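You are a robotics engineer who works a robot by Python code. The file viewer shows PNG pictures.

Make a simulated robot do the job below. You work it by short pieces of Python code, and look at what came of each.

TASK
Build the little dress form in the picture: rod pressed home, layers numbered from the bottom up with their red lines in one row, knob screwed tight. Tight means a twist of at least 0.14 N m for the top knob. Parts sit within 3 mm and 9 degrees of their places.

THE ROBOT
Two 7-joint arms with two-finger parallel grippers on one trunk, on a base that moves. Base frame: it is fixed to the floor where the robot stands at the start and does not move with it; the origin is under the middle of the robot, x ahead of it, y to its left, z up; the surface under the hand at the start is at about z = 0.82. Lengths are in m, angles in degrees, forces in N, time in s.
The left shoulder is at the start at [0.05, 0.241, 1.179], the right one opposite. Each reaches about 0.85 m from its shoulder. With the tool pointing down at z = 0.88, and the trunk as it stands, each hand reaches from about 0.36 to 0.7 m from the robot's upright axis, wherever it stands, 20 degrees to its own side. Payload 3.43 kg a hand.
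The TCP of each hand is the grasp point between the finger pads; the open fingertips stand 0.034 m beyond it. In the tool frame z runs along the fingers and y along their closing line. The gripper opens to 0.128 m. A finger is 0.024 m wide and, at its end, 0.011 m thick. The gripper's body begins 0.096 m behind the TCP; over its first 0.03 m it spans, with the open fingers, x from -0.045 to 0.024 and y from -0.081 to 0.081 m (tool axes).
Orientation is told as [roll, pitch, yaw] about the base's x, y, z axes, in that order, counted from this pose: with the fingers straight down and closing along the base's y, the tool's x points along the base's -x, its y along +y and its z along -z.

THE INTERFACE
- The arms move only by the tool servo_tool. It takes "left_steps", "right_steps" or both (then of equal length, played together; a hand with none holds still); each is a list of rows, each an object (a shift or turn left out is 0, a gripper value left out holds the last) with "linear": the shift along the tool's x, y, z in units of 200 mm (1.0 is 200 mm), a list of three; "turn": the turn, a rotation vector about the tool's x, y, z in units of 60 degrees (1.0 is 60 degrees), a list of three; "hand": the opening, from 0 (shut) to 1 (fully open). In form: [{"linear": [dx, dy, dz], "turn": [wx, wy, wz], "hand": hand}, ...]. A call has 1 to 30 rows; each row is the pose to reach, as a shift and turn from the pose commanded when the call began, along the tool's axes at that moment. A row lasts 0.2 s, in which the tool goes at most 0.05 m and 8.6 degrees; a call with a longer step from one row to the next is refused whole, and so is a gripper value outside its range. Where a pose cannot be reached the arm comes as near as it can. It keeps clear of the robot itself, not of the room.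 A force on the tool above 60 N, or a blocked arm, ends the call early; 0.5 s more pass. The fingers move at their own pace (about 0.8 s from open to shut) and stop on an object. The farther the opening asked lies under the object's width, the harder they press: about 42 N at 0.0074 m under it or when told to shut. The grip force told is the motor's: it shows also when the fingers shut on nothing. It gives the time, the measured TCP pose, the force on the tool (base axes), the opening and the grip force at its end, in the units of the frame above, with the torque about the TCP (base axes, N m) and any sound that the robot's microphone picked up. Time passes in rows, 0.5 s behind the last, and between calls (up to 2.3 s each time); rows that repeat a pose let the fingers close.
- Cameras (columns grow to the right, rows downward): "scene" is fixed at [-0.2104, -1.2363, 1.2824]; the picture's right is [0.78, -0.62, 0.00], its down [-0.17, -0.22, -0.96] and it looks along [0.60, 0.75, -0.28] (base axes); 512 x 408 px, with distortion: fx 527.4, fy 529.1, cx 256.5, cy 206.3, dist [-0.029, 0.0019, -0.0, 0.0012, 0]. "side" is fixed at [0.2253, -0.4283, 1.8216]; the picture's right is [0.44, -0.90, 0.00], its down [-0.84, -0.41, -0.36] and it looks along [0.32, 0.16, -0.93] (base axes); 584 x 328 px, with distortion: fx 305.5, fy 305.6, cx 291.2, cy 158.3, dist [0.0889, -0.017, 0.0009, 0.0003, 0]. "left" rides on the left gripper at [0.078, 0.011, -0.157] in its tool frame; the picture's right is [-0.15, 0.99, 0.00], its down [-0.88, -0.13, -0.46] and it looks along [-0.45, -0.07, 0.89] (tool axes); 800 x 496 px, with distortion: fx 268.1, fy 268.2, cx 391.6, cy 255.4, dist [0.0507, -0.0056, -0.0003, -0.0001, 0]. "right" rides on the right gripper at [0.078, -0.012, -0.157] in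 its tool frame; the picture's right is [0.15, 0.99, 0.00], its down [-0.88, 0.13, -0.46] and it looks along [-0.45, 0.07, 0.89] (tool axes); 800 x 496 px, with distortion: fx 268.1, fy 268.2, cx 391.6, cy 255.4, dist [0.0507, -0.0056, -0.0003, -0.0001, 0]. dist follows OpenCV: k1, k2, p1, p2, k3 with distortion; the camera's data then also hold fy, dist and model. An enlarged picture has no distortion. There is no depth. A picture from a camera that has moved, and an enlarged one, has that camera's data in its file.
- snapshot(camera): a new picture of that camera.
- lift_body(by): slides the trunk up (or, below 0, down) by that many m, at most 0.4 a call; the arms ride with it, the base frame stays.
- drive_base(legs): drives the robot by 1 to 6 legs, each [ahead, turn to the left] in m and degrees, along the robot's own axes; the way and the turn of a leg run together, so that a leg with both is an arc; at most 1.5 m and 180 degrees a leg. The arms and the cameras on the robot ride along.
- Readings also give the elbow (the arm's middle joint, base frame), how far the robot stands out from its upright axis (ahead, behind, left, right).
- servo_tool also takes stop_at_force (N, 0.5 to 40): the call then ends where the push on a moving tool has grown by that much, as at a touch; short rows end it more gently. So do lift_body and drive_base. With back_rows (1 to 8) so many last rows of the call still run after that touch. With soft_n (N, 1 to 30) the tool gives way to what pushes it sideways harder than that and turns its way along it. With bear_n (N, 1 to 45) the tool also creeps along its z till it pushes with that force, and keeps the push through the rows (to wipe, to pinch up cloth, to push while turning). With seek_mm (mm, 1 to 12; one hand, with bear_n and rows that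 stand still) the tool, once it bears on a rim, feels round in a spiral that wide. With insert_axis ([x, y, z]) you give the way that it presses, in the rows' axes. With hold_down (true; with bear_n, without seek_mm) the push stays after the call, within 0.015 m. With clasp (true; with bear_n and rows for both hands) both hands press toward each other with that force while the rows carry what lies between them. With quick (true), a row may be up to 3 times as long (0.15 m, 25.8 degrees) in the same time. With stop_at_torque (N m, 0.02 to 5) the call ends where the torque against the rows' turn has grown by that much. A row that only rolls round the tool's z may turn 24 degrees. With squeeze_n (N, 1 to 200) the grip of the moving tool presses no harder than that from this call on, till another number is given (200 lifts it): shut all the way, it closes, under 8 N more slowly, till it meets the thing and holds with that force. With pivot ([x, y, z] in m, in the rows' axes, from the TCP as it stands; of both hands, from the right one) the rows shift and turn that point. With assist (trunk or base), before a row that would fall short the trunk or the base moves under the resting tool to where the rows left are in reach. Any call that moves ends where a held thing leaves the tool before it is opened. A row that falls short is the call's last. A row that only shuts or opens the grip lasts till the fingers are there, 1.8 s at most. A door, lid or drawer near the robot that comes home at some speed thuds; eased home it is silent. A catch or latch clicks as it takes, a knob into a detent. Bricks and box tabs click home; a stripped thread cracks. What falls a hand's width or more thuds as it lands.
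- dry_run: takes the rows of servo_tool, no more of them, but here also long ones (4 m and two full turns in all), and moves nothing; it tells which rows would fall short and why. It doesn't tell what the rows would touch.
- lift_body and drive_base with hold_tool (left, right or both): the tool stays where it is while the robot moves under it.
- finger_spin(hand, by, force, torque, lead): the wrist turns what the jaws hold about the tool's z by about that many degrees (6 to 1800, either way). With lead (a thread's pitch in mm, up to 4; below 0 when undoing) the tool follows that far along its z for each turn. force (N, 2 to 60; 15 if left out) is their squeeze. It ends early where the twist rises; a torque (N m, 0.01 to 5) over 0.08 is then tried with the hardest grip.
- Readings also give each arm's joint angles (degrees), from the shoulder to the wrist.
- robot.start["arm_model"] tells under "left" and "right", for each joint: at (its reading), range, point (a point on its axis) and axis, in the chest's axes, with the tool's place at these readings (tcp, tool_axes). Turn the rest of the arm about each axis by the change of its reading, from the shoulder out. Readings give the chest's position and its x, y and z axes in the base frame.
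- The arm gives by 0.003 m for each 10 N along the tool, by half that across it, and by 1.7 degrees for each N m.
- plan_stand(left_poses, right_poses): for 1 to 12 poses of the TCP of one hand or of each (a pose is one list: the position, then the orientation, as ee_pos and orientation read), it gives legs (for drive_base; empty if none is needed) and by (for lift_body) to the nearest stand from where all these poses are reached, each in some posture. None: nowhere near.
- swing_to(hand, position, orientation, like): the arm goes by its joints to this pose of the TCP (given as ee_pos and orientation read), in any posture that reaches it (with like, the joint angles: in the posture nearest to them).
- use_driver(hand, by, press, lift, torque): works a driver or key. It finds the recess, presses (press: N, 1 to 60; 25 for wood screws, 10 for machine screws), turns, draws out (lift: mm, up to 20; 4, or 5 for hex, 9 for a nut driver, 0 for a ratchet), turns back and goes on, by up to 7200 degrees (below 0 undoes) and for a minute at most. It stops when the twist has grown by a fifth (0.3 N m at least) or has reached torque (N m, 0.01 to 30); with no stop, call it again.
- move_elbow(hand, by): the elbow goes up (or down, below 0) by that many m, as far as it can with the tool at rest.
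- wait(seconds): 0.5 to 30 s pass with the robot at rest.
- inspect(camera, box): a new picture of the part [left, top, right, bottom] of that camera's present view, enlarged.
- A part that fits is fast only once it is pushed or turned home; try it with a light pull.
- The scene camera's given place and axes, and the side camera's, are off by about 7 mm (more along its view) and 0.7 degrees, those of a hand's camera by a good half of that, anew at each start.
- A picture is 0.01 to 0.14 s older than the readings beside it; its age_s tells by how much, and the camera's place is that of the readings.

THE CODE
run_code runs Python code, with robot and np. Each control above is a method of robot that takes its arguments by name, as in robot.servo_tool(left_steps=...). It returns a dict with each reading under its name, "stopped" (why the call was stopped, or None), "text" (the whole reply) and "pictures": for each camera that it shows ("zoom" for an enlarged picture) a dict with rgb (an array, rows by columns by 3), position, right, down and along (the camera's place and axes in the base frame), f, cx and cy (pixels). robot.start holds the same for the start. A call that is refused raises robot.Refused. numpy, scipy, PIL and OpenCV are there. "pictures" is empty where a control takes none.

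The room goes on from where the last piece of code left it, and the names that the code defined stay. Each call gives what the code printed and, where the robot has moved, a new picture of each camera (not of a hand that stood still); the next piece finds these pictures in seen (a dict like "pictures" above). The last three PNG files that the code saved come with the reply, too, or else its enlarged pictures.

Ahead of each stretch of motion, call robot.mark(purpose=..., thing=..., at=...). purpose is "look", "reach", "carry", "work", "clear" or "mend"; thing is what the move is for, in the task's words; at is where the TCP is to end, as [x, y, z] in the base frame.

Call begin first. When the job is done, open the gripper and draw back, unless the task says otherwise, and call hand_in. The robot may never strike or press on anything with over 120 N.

Request:
begin()

```text
The code runs in /workdir/runs/start0.
time: 0.0
left_ee_pos: [0.3055, -0.0109, 1.1385]
left_orientation: [-0.1, 0.0, 0.1]
left_ft_force: [0.5, -0.4, -0.4]
left_moment: [0.0, 0.0, 0.0]
left_width: 0.1281
left_gripper_force: 0.2
left_joint angles: [115.8, 11.5, -78.2, 103.7, -61.0, 99.1, -82.6]
left_elbow: [0.3251, 0.2841, 1.3148]
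right_ee_pos: [0.3067, -0.3166, 1.1514]
right_orientation: [0.1, 0.0, 0.0]
right_ft_force: [0.1, -0.5, 0.5]
right_moment: [-0.02, 0.03, -0.01]
right_width: 0.1281
right_gripper_force: 0.0
right_joint angles: [-1.9, 121.2, 30.5, 120.1, -49.2, 95.2, -138.7]
right_elbow: [0.0732, -0.5, 1.3478]
trunk travel left (down, up): [-0.35, 0.051]
robot x, y, heading: [0.0012, 0.0012, 0.2]
stands out: [0.389, 0.28, 0.337, 0.575]
chest position: [-0.0002, -0.0004, 1.1789]
chest axes: [[1.0, 0.0, 0.0], [0.0, 1.0, 0.0], [0.0, 0.0, 1.0]]
at 0 s; pictures: scene, right, left, side
```

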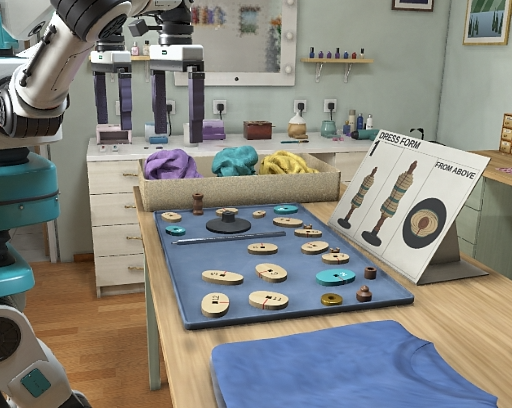

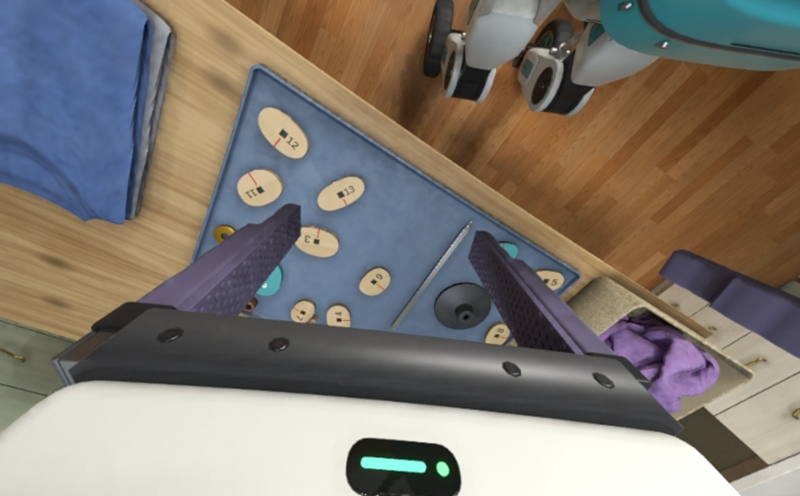

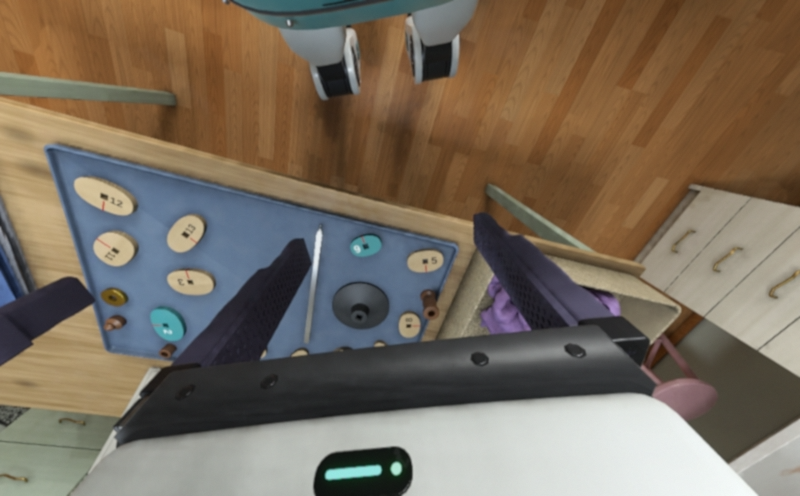

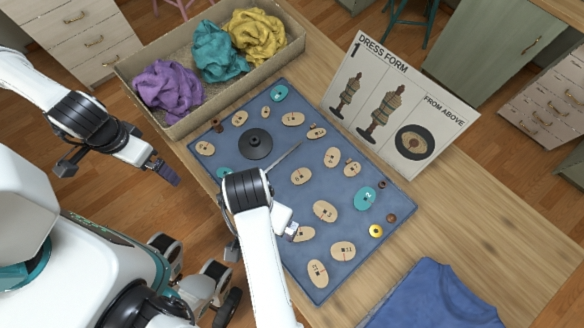

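```python
import numpy as np
from PIL import Image
print(robot.start.keys())
print(robot.start['arm_model'])
r=robot.inspect(camera='scene', box=[325,120,495,290]); Image.fromarray(r['pictures']['zoom']['rgb']).save('a.png')
print(r['text'], r['pictures']['zoom']['rgb'].shape)
r=robot.inspect(camera='side', box=[315,25,485,195]); Image.fromarray(r['pictures']['zoom']['rgb']).save('b.png')
r=robot.inspect(camera='scene', box=[150,180,420,340]); Image.fromarray(r['pictures']['zoom']['rgb']).save('c.png')
```

```text
dict_keys(['stopped', 'text', 'time', 'left_ee_pos', 'left_orientation', 'left_ft_force', 'left_moment', 'left_width', 'left_gripper_force', 'left_joint angles', 'left_elbow', 'right_ee_pos', 'right_orientation', 'right_ft_force', 'right_moment', 'right_width', 'right_gripper_force', 'right_joint angles', 'right_elbow', 'trunk travel left (down, up)', 'robot x, y, heading', 'stands out', 'chest position', 'chest axes', 'pictures', 'arm_model'])
{'left': {'at': [115.81, 11.49, -78.17, 103.74, -61.04, 99.14, -82.56], 'range': [[-66.0, 170.0], [-23.0, 147.0], [-147.0, 147.0], [2.0, 144.0], [-164.0, 164.0], [-115.0, 115.0], [-172.0, 172.0]], 'point': [[0.05, 0.1768, 0.0], [0.05, 0.2412, 0.0], [0.132, 0.2597, 0.0397], [0.3252, 0.2837, 0.1377], [0.3307, 0.1891, 0.1626], [0.305, -0.0107, 0.1954], [0.305, -0.0107, 0.1404]], 'axis': [[0.0, -1.0, 0.0], [-0.4354, 0.0, 0.9002], [-0.8822, -0.1992, -0.4267], [0.463, -0.2009, -0.8633], [0.1258, 0.979, -0.1604], [0.9919, -0.1273, 0.0006], [-0.0004, 0.0016, 1.0]], 'slides': [False, False, False, False, False, False, False], 'tcp': [0.3051, -0.011, -0.0406], 'tool_axes': [[-1.0, -0.0022, -0.0004], [-0.0022, 1.0, -0.0016], [0.0004, -0.0016, -1.0]]}, 'right': {'at': [-1.93, 121.2, 30.53, 120.08, -49.18, 95.2, -138.72], 'range': [[-66.0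, 170.0], [-23.0, 147.0], [-147.0, 147.0], [2.0, 144.0], [-164.0, 164.0], [-115.0, 115.0], [-172.0, 172.0]], 'point': [[0.05, -0.1767, 0.0], [0.05, -0.2411, 0.0], [0.0516, -0.3207, 0.0481], [0.0729, -0.5011, 0.1686], [0.1539, -0.4502, 0.1904], [0.3066, -0.3163, 0.209], [0.3067, -0.3163, 0.154]], 'axis': [[0.0, -1.0, 0.0], [-0.9994, 0.0, 0.0336], [0.0174, -0.8554, 0.5177], [-0.4829, 0.4462, 0.7535], [0.7488, 0.6565, 0.0911], [-0.6592, 0.752, -0.0001], [0.0004, 0.0002, -1.0]], 'slides': [False, False, False, False, False, False, False], 'tcp': [0.3067, -0.3162, -0.027], 'tool_axes': [[-1.0, 0.0008, -0.0004], [0.0008, 1.0, 0.0002], [0.0004, 0.0002, -1.0]]}}
2.40 times; it has an f, cx and cy of its own (410, 512, 3)
at 0 s; pictures: a.png, b.png, c.png
```

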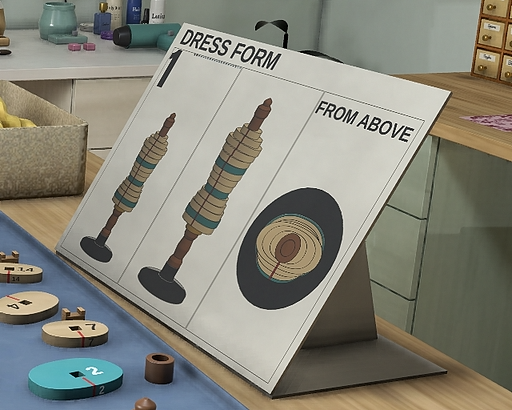

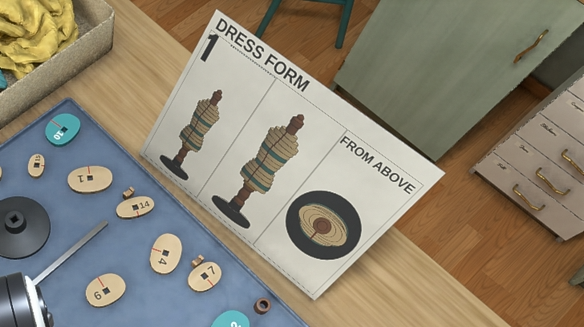

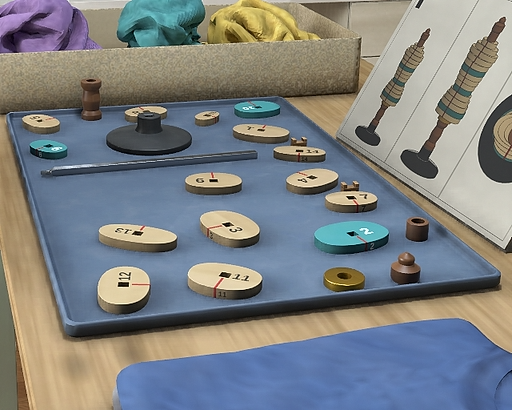

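```python
def zoom(cam, box, name=None, scale=1):
    r=robot.inspect(camera=cam, box=box); p=r['pictures']['zoom']
    im=Image.fromarray(p['rgb'])
    if scale!=1: im=im.resize((int(im.width*scale),int(im.height*scale)),Image.LANCZOS)
    if name: im.save(name)
    print(r['text'], p['rgb'].shape, {k:v for k,v in p.items() if k!='rgb'})
    return p
z1=zoom('scene',[350,155,435,250],'a.png',2)
z2=zoom('side',[345,80,415,150],'b.png',2)
z3=zoom('scene',[395,185,460,255],'c.png',2)
```

```text
4.32 times; it has an f, cx and cy of its own (410, 512, 3) {'position': array([-0.2104, -1.2363,  1.2824]), 'right': array([ 0.784 , -0.6208,  0.    ]), 'down': array([-0.1718, -0.217 , -0.9609]), 'along': array([ 0.5965,  0.7534, -0.2767]), 'f': 2276.6, 'cx': -332.0, 'cy': 221.1, 'age_s': 0.079}
4.71 times; it has an f, cx and cy of its own (327, 584, 3) {'position': array([ 0.2253, -0.4283,  1.8216]), 'right': array([ 0.4403, -0.8979,  0.    ]), 'down': array([-0.8386, -0.4112, -0.3573]), 'along': array([ 0.3208,  0.1573, -0.934 ]), 'f': 1438.4, 'cx': -121.1, 'cy': 365.8, 'age_s': 0.095}
5.85 times; it has an f, cx and cy of its own (410, 512, 3) {'position': array([-0.2104, -1.2363,  1.2824]), 'right': array([ 0.784 , -0.6208,  0.    ]), 'down': array([-0.1718, -0.217 , -0.9609]), 'along': array([ 0.5965,  0.7534, -0.2767]), 'f': 3084.1, 'cx': -746.3, 'cy': 124.6, 'age_s': 0.079}
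at 0 s; pictures: a.png, b.png, c.png
```

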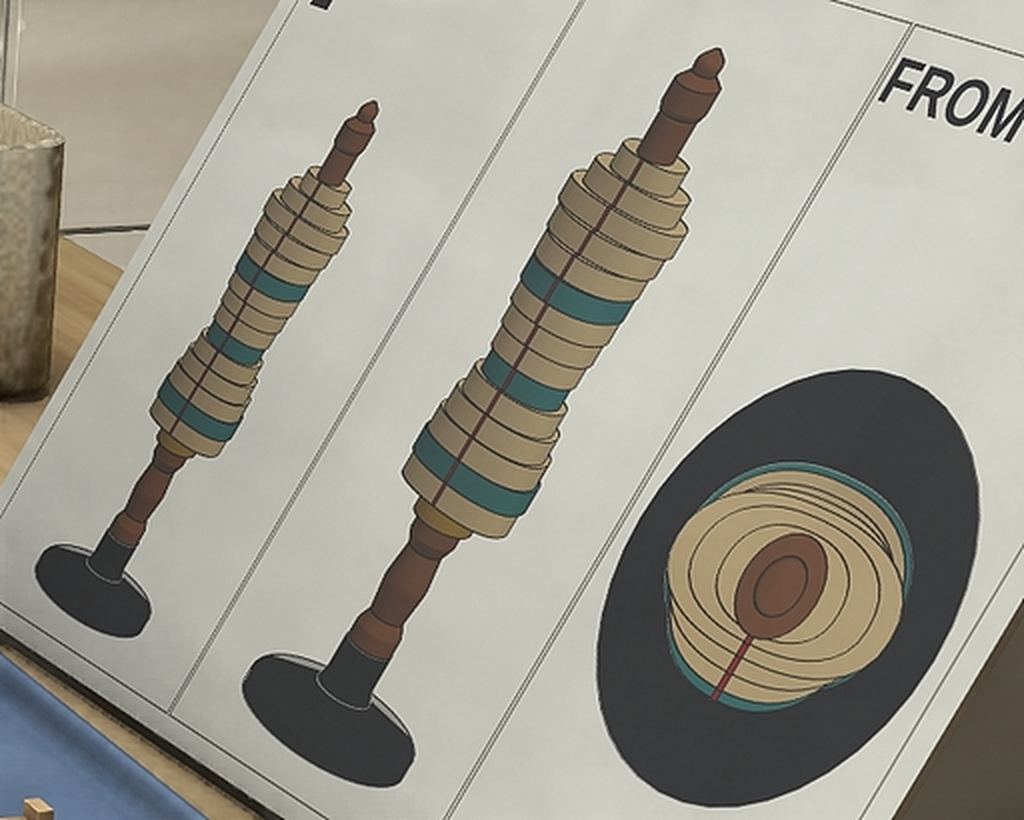

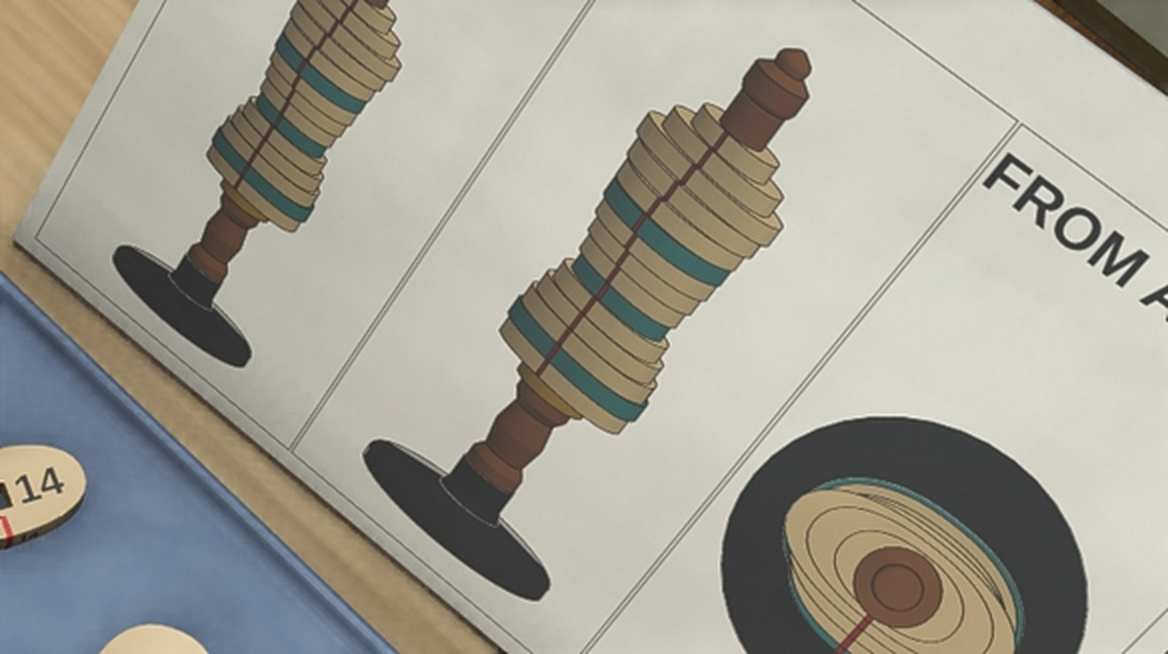

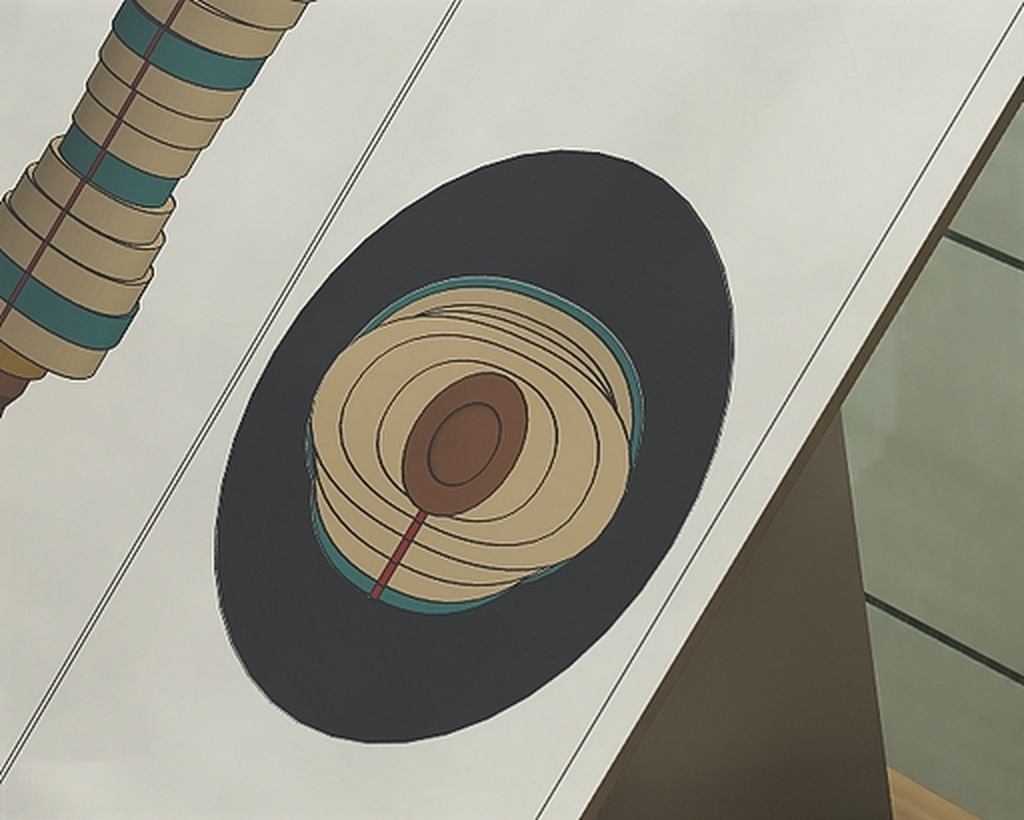

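```python
z1=zoom('scene',[155,185,265,255],'a.png',2)
z2=zoom('scene',[245,195,345,265],'b.png',2)
z3=zoom('scene',[295,245,385,315],'c.png',2)
```

```text
4.65 times; it has an f, cx and cy of its own (410, 512, 3) {'position': array([-0.2104, -1.2363,  1.2824]), 'right': array([ 0.784 , -0.6208,  0.    ]), 'down': array([-0.1718, -0.217 , -0.9609]), 'along': array([ 0.5965,  0.7534, -0.2767]), 'f': 2450.9, 'cx': 472.4, 'cy': 141.1, 'age_s': 0.079}
5.12 times; it has an f, cx and cy of its own (410, 512, 3) {'position': array([-0.2104, -1.2363,  1.2824]), 'right': array([ 0.784 , -0.6208,  0.    ]), 'down': array([-0.1718, -0.217 , -0.9609]), 'along': array([ 0.5965,  0.7534, -0.2767]), 'f': 2699.2, 'cx': 58.9, 'cy': 83.8, 'age_s': 0.079}
5.67 times; it has an f, cx and cy of its own (410, 512, 3) {'position': array([-0.2104, -1.2363,  1.2824]), 'right': array([ 0.784 , -0.6208,  0.    ]), 'down': array([-0.1718, -0.217 , -0.9609]), 'along': array([ 0.5965,  0.7534, -0.2767]), 'f': 2992.6, 'cx': -218.5, 'cy': -212.9, 'age_s': 0.079}
at 0 s; pictures: a.png, b.png, c.png
```

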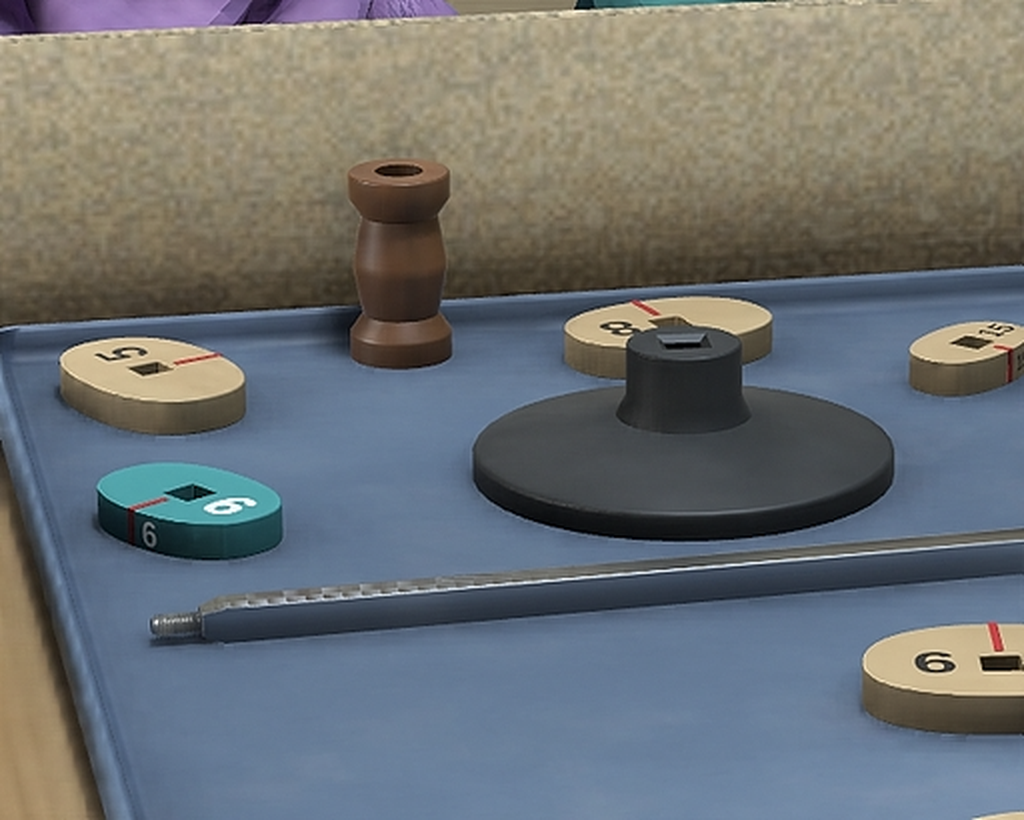

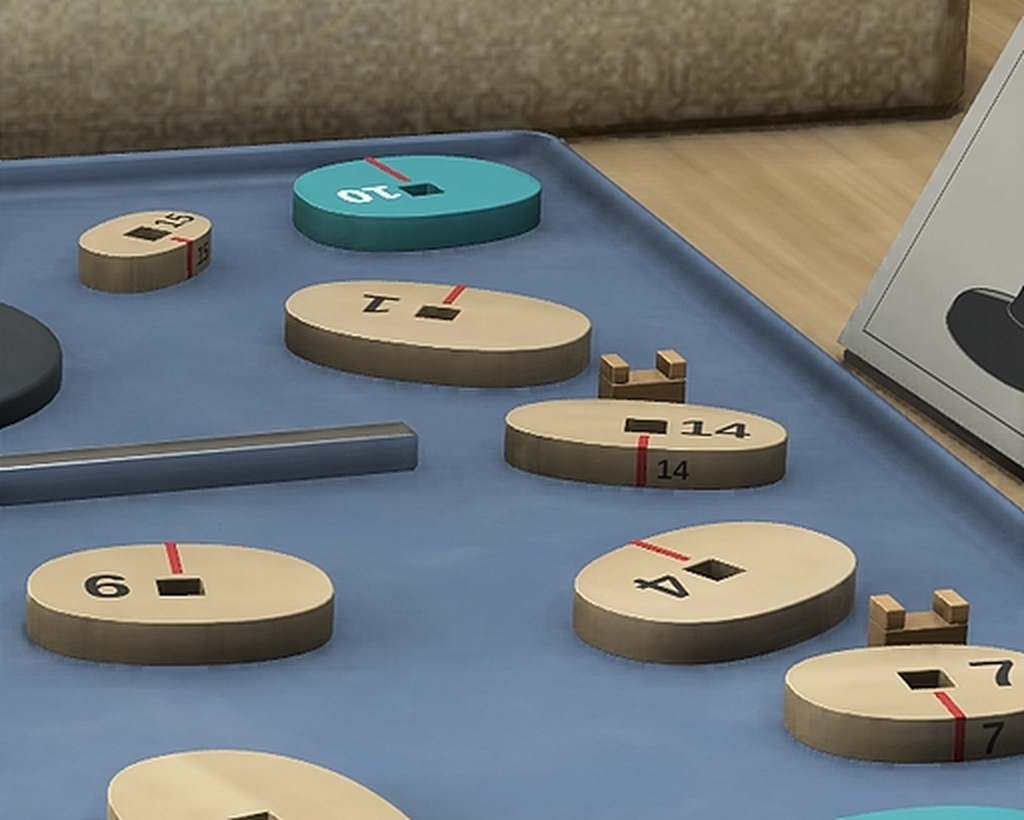

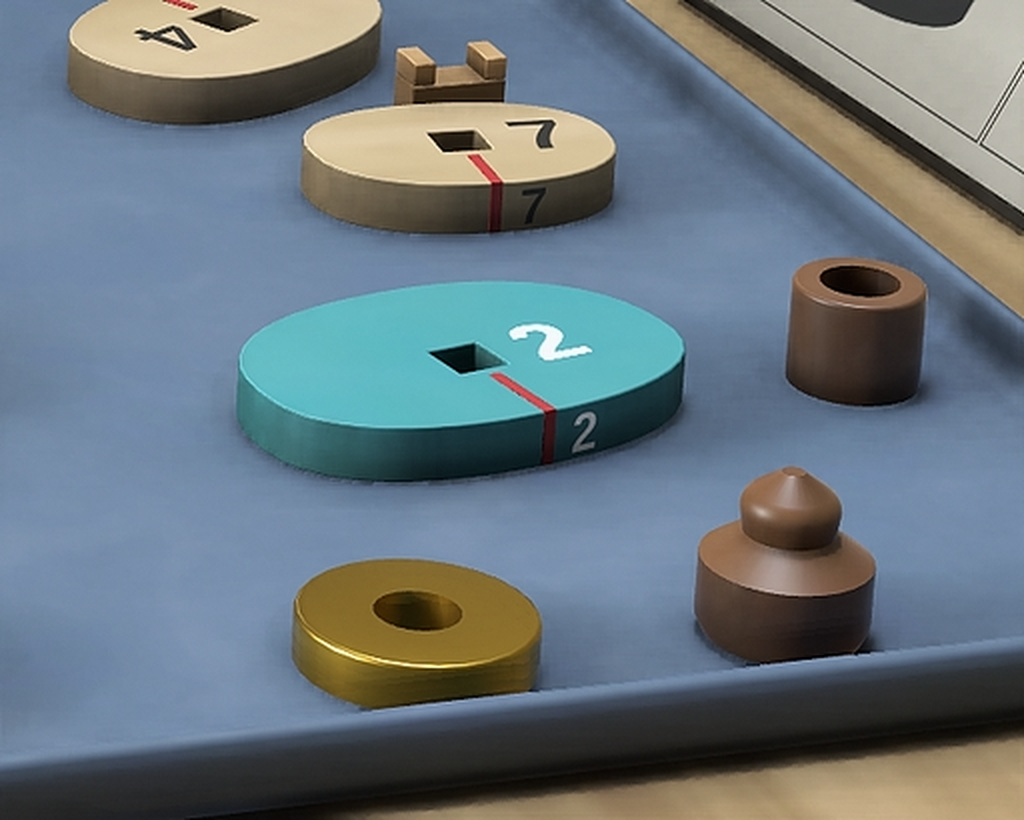

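```python
z1=zoom('side',[190,95,290,185],'a.png',2)
z2=zoom('side',[255,80,365,190],'b.png',2)
z3=zoom('side',[290,170,410,290],'c.png',2)
```

```text
3.65 times; it has an f, cx and cy of its own (327, 584, 3) {'position': array([ 0.2253, -0.4283,  1.8216]), 'right': array([ 0.4403, -0.8979,  0.    ]), 'down': array([-0.8386, -0.4112, -0.3573]), 'along': array([ 0.3208,  0.1573, -0.934 ]), 'f': 1113.9, 'cx': 476.9, 'cy': 230.1, 'age_s': 0.095}
2.99 times; it has an f, cx and cy of its own (327, 584, 3) {'position': array([ 0.2253, -0.4283,  1.8216]), 'right': array([ 0.4403, -0.8979,  0.    ]), 'down': array([-0.8386, -0.4112, -0.3573]), 'along': array([ 0.3208,  0.1573, -0.934 ]), 'f': 913.0, 'cx': 236.3, 'cy': 232.6, 'age_s': 0.095}
2.77 times; it has an f, cx and cy of its own (327, 584, 3) {'position': array([ 0.2253, -0.4283,  1.8216]), 'right': array([ 0.4403, -0.8979,  0.    ]), 'down': array([-0.8386, -0.4112, -0.3573]), 'along': array([ 0.3208,  0.1573, -0.934 ]), 'f': 847.0, 'cx': 131.1, 'cy': -31.9, 'age_s': 0.095}
at 0 s; pictures: a.png, b.png, c.png
```

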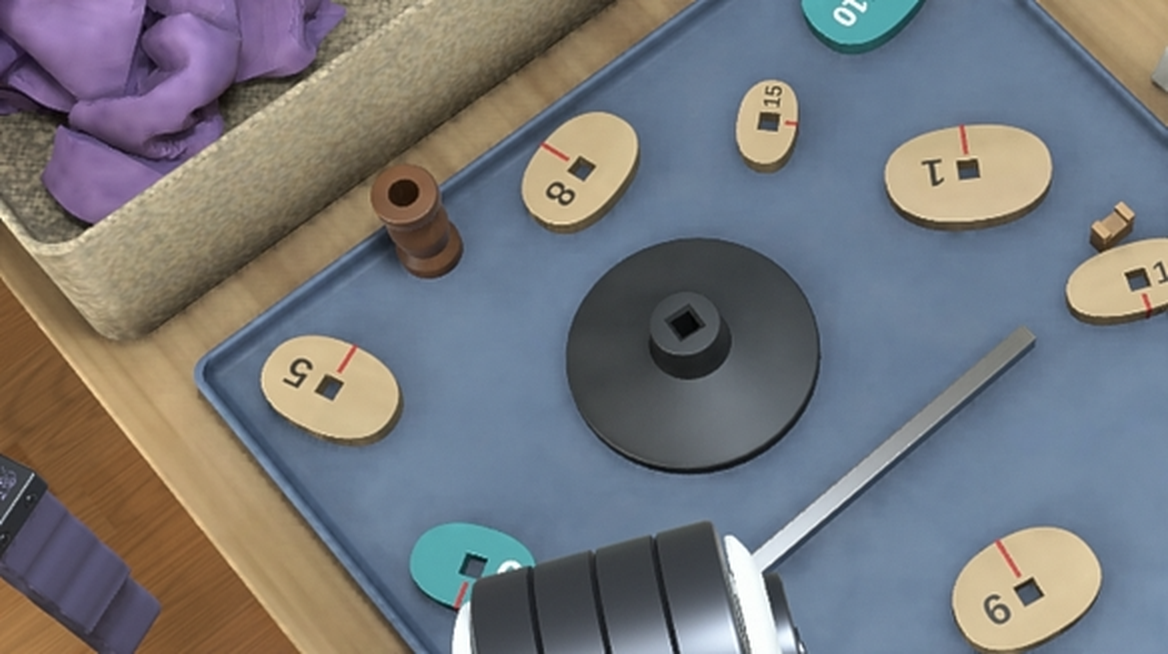

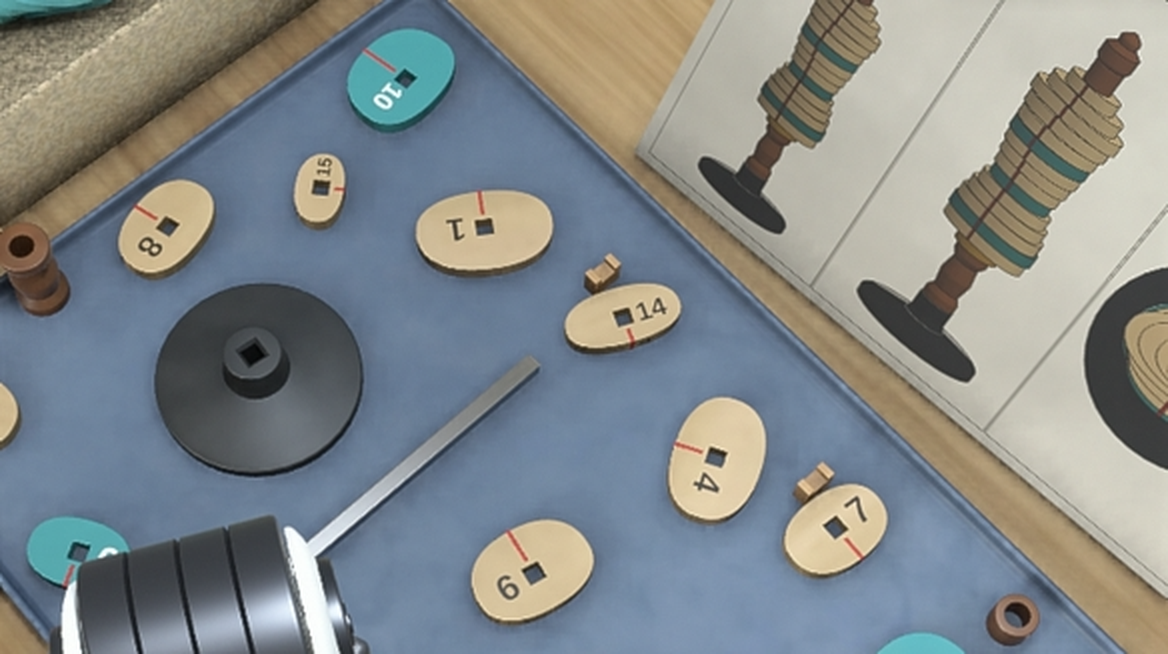

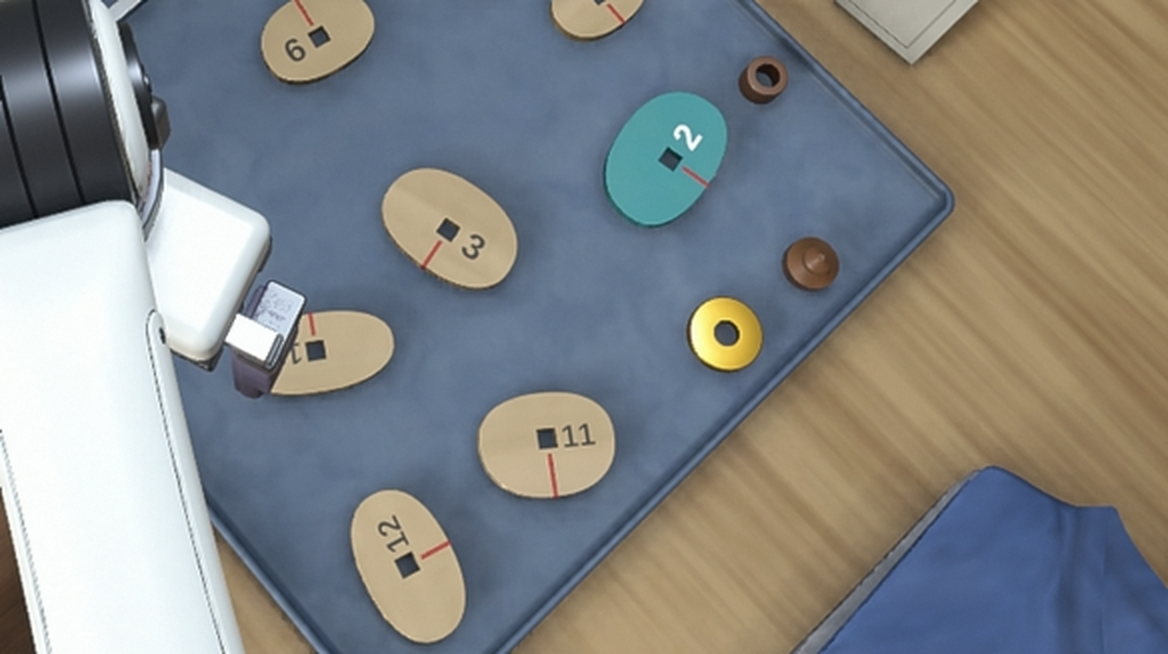

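```python
import time, cv2, pickle
from scipy.spatial.transform import Rotation as Rot
SZ={'scene':(512,408),'side':(584,328),'left':(800,496),'right':(800,496)}
F0={'scene':(527.4,256.5,206.3),'side':(305.5,291.2,158.3),'left':(268.1,391.6,255.4),'right':(268.1,391.6,255.4)}
def mosaic(cam, box, mag=6.0):
    W,H=SZ[cam]; f0,cx0,cy0=F0[cam]
    tw,th=W/mag,H/mag
    l,t,r_,b=box
    nx=max(1,int(np.ceil((r_-l-tw)/(tw*0.85)))+1); ny=max(1,int(np.ceil((b-t-th)/(th*0.85)))+1)
    xs=np.linspace(l,r_-tw,nx) if nx>1 else [(l+r_-tw)/2]
    ys=np.linspace(t,b-th,ny) if ny>1 else [(t+b-th)/2]
    tiles=[]
    for y in ys:
        for x in xs:
            x=min(max(x,0),W-tw); y=min(max(y,0),H-th)
            bb=[int(round(x)),int(round(y)),int(round(x+tw)),int(round(y+th))]
            tiles.append(robot.inspect(camera=cam,box=bb)['pictures']['zoom'])
    f=f0*mag
    u0=min((-p['cx'])/p['f'] for p in tiles); u1=max((p['rgb'].shape[1]-1-p['cx'])/p['f'] for p in tiles)
    v0=min((-p['cy'])/p['f'] for p in tiles); v1=max((p['rgb'].shape[0]-1-p['cy'])/p['f'] for p in tiles)
    cx,cy=-u0*f,-v0*f; w,h=int((u1-u0)*f)+1,int((v1-v0)*f)+1
    acc=np.zeros((h,w,3),np.float32); wt=np.zeros((h,w),np.float32)
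    for p in tiles:
        s=f/p['f']; M=np.array([[s,0,cx-s*p['cx']],[0,s,cy-s*p['cy']]])
        hh,ww=p['rgb'].shape[:2]
        m=np.minimum.outer(np.minimum(np.arange(hh),np.arange(hh)[::-1]),np.minimum(np.arange(ww),np.arange(ww)[::-1])).astype(np.float32)
        m=np.clip(m-1,0,30)**2
        mw=cv2.warpAffine(m,M,(w,h)); acc+=cv2.warpAffine(p['rgb'].astype(np.float32),M,(w,h),flags=cv2.INTER_CUBIC)*mw[...,None]; wt+=mw
    img=np.clip(acc/np.maximum(wt,1e-6)[...,None],0,255).astype(np.uint8)
    p=tiles[0]
    return dict(rgb=img,f=f,cx=cx,cy=cy,position=np.array(p['position']),right=np.array(p['right']),down=np.array(p['down']),along=np.array(p['along']),cam=cam)
t=time.time()
M0={}
M0['scene']=mosaic('scene',[150,180,420,335]); print(time.time()-t)
M0['side']=mosaic('side',[180,70,425,310]); print(time.time()-t)
Image.fromarray(M0['scene']['rgb']).save('a.png'); Image.fromarray(M0['side']['rgb']).save('b.png')
for k,v in M0.items(): print(k,v['rgb'].shape,v['f'],v['cx'],v['cy'])
```

```text
7.406491994857788
16.443228721618652
scene (931, 1625, 3) 3164.3999999999996 641.3877969318361 158.14008081828516
side (1418, 1465, 3) 1833.0 666.5454545454546 526.1555446516192
at 0 s; pictures: a.png, b.png
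```

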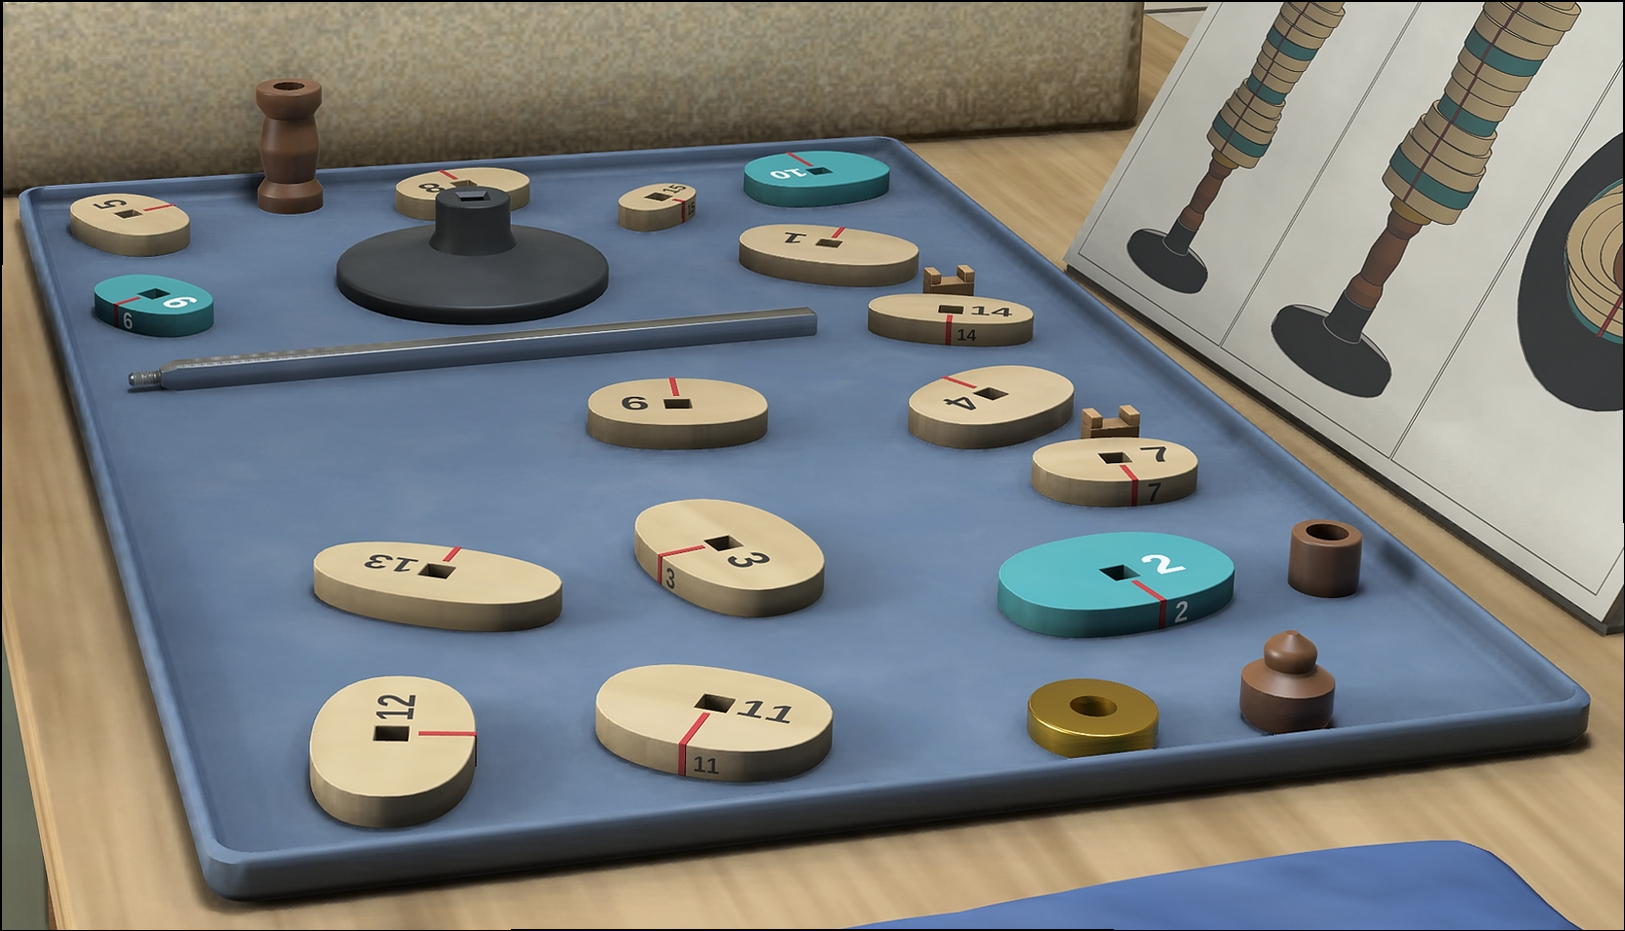

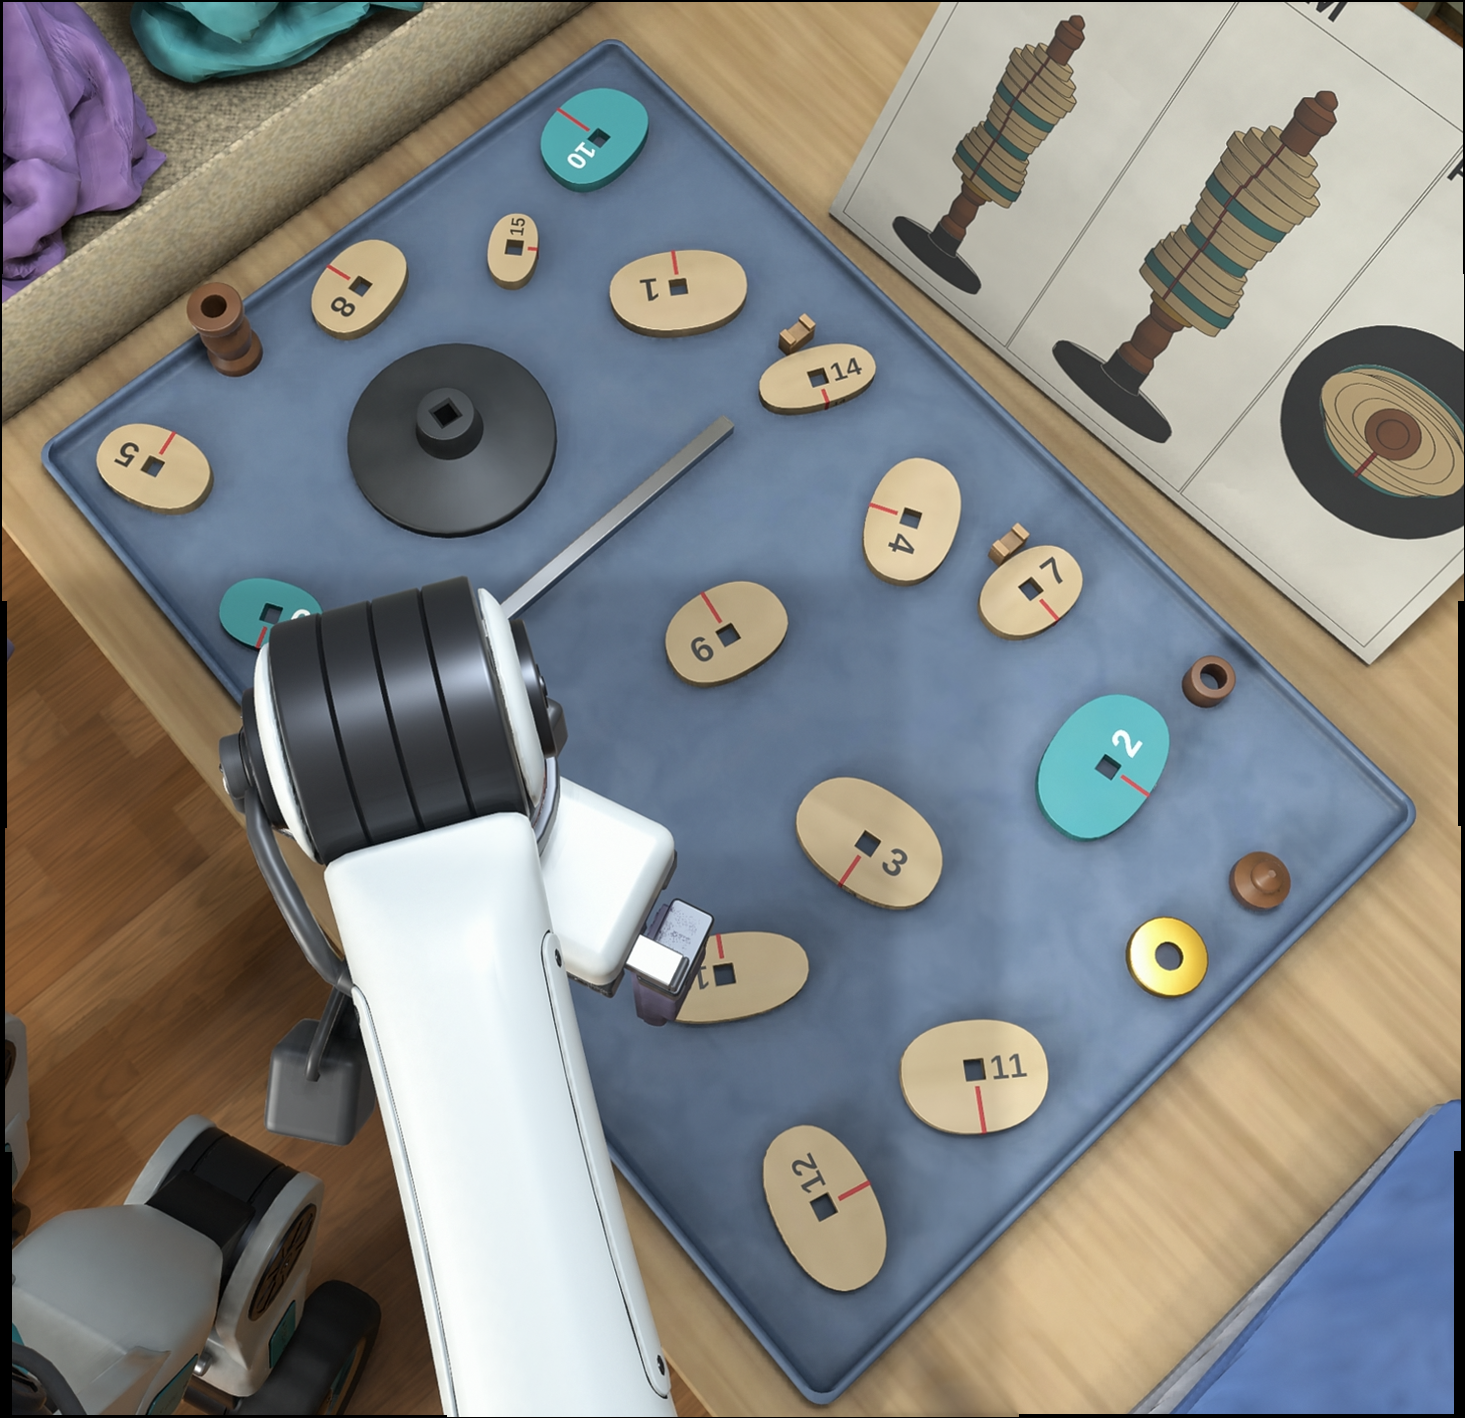

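```python
M0['left']=mosaic('left',[40,140,530,365],mag=4.0)
M0['right']=mosaic('right',[190,60,590,360],mag=4.0)
Image.fromarray(M0['left']['rgb']).save('a.png'); Image.fromarray(M0['right']['rgb']).save('b.png')
for k,v in M0.items(): print(k,v['rgb'].shape,v['f'],v['cx'],v['cy'],v['position'],v['right'],v['down'],v['along'])
pickle.dump(M0,open('M0.pkl','wb'))
print(robot.start['left_ee_pos'],robot.start['left_orientation'])
```

```text
scene (931, 1625, 3) 3164.3999999999996 641.3877969318361 158.14008081828516 [-0.2104 -1.2363  1.2824] [ 0.784  -0.6208  0.    ] [-0.1718 -0.217  -0.9609] [ 0.5965  0.7534 -0.2767]
side (1418, 1465, 3) 1833.0 666.5454545454546 526.1555446516192 [ 0.2253 -0.4283  1.8216] [ 0.4403 -0.8979  0.    ] [-0.8386 -0.4112 -0.3573] [ 0.3208  0.1573 -0.934 ]
left (893, 1892, 3) 1072.4 1345.8235923474476 458.1712650046168 [2.2710e-01 1.0000e-04 1.2934e+00] [ 0.1454  0.9893 -0.0016] [ 0.8803 -0.1286  0.4566] [ 0.4515 -0.0678 -0.8896]
right (1185, 1569, 3) 1072.4 790.9011688909342 769.2228824506367 [ 0.2284 -0.3286  1.3083] [-1.459e-01  9.893e-01 -8.000e-04] [0.8802 0.1302 0.4564] [ 0.4516  0.066  -0.8898]
[0.3055, -0.0109, 1.1385] [-0.1, 0.0, 0.1]
at 0 s; pictures: a.png, b.png
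```

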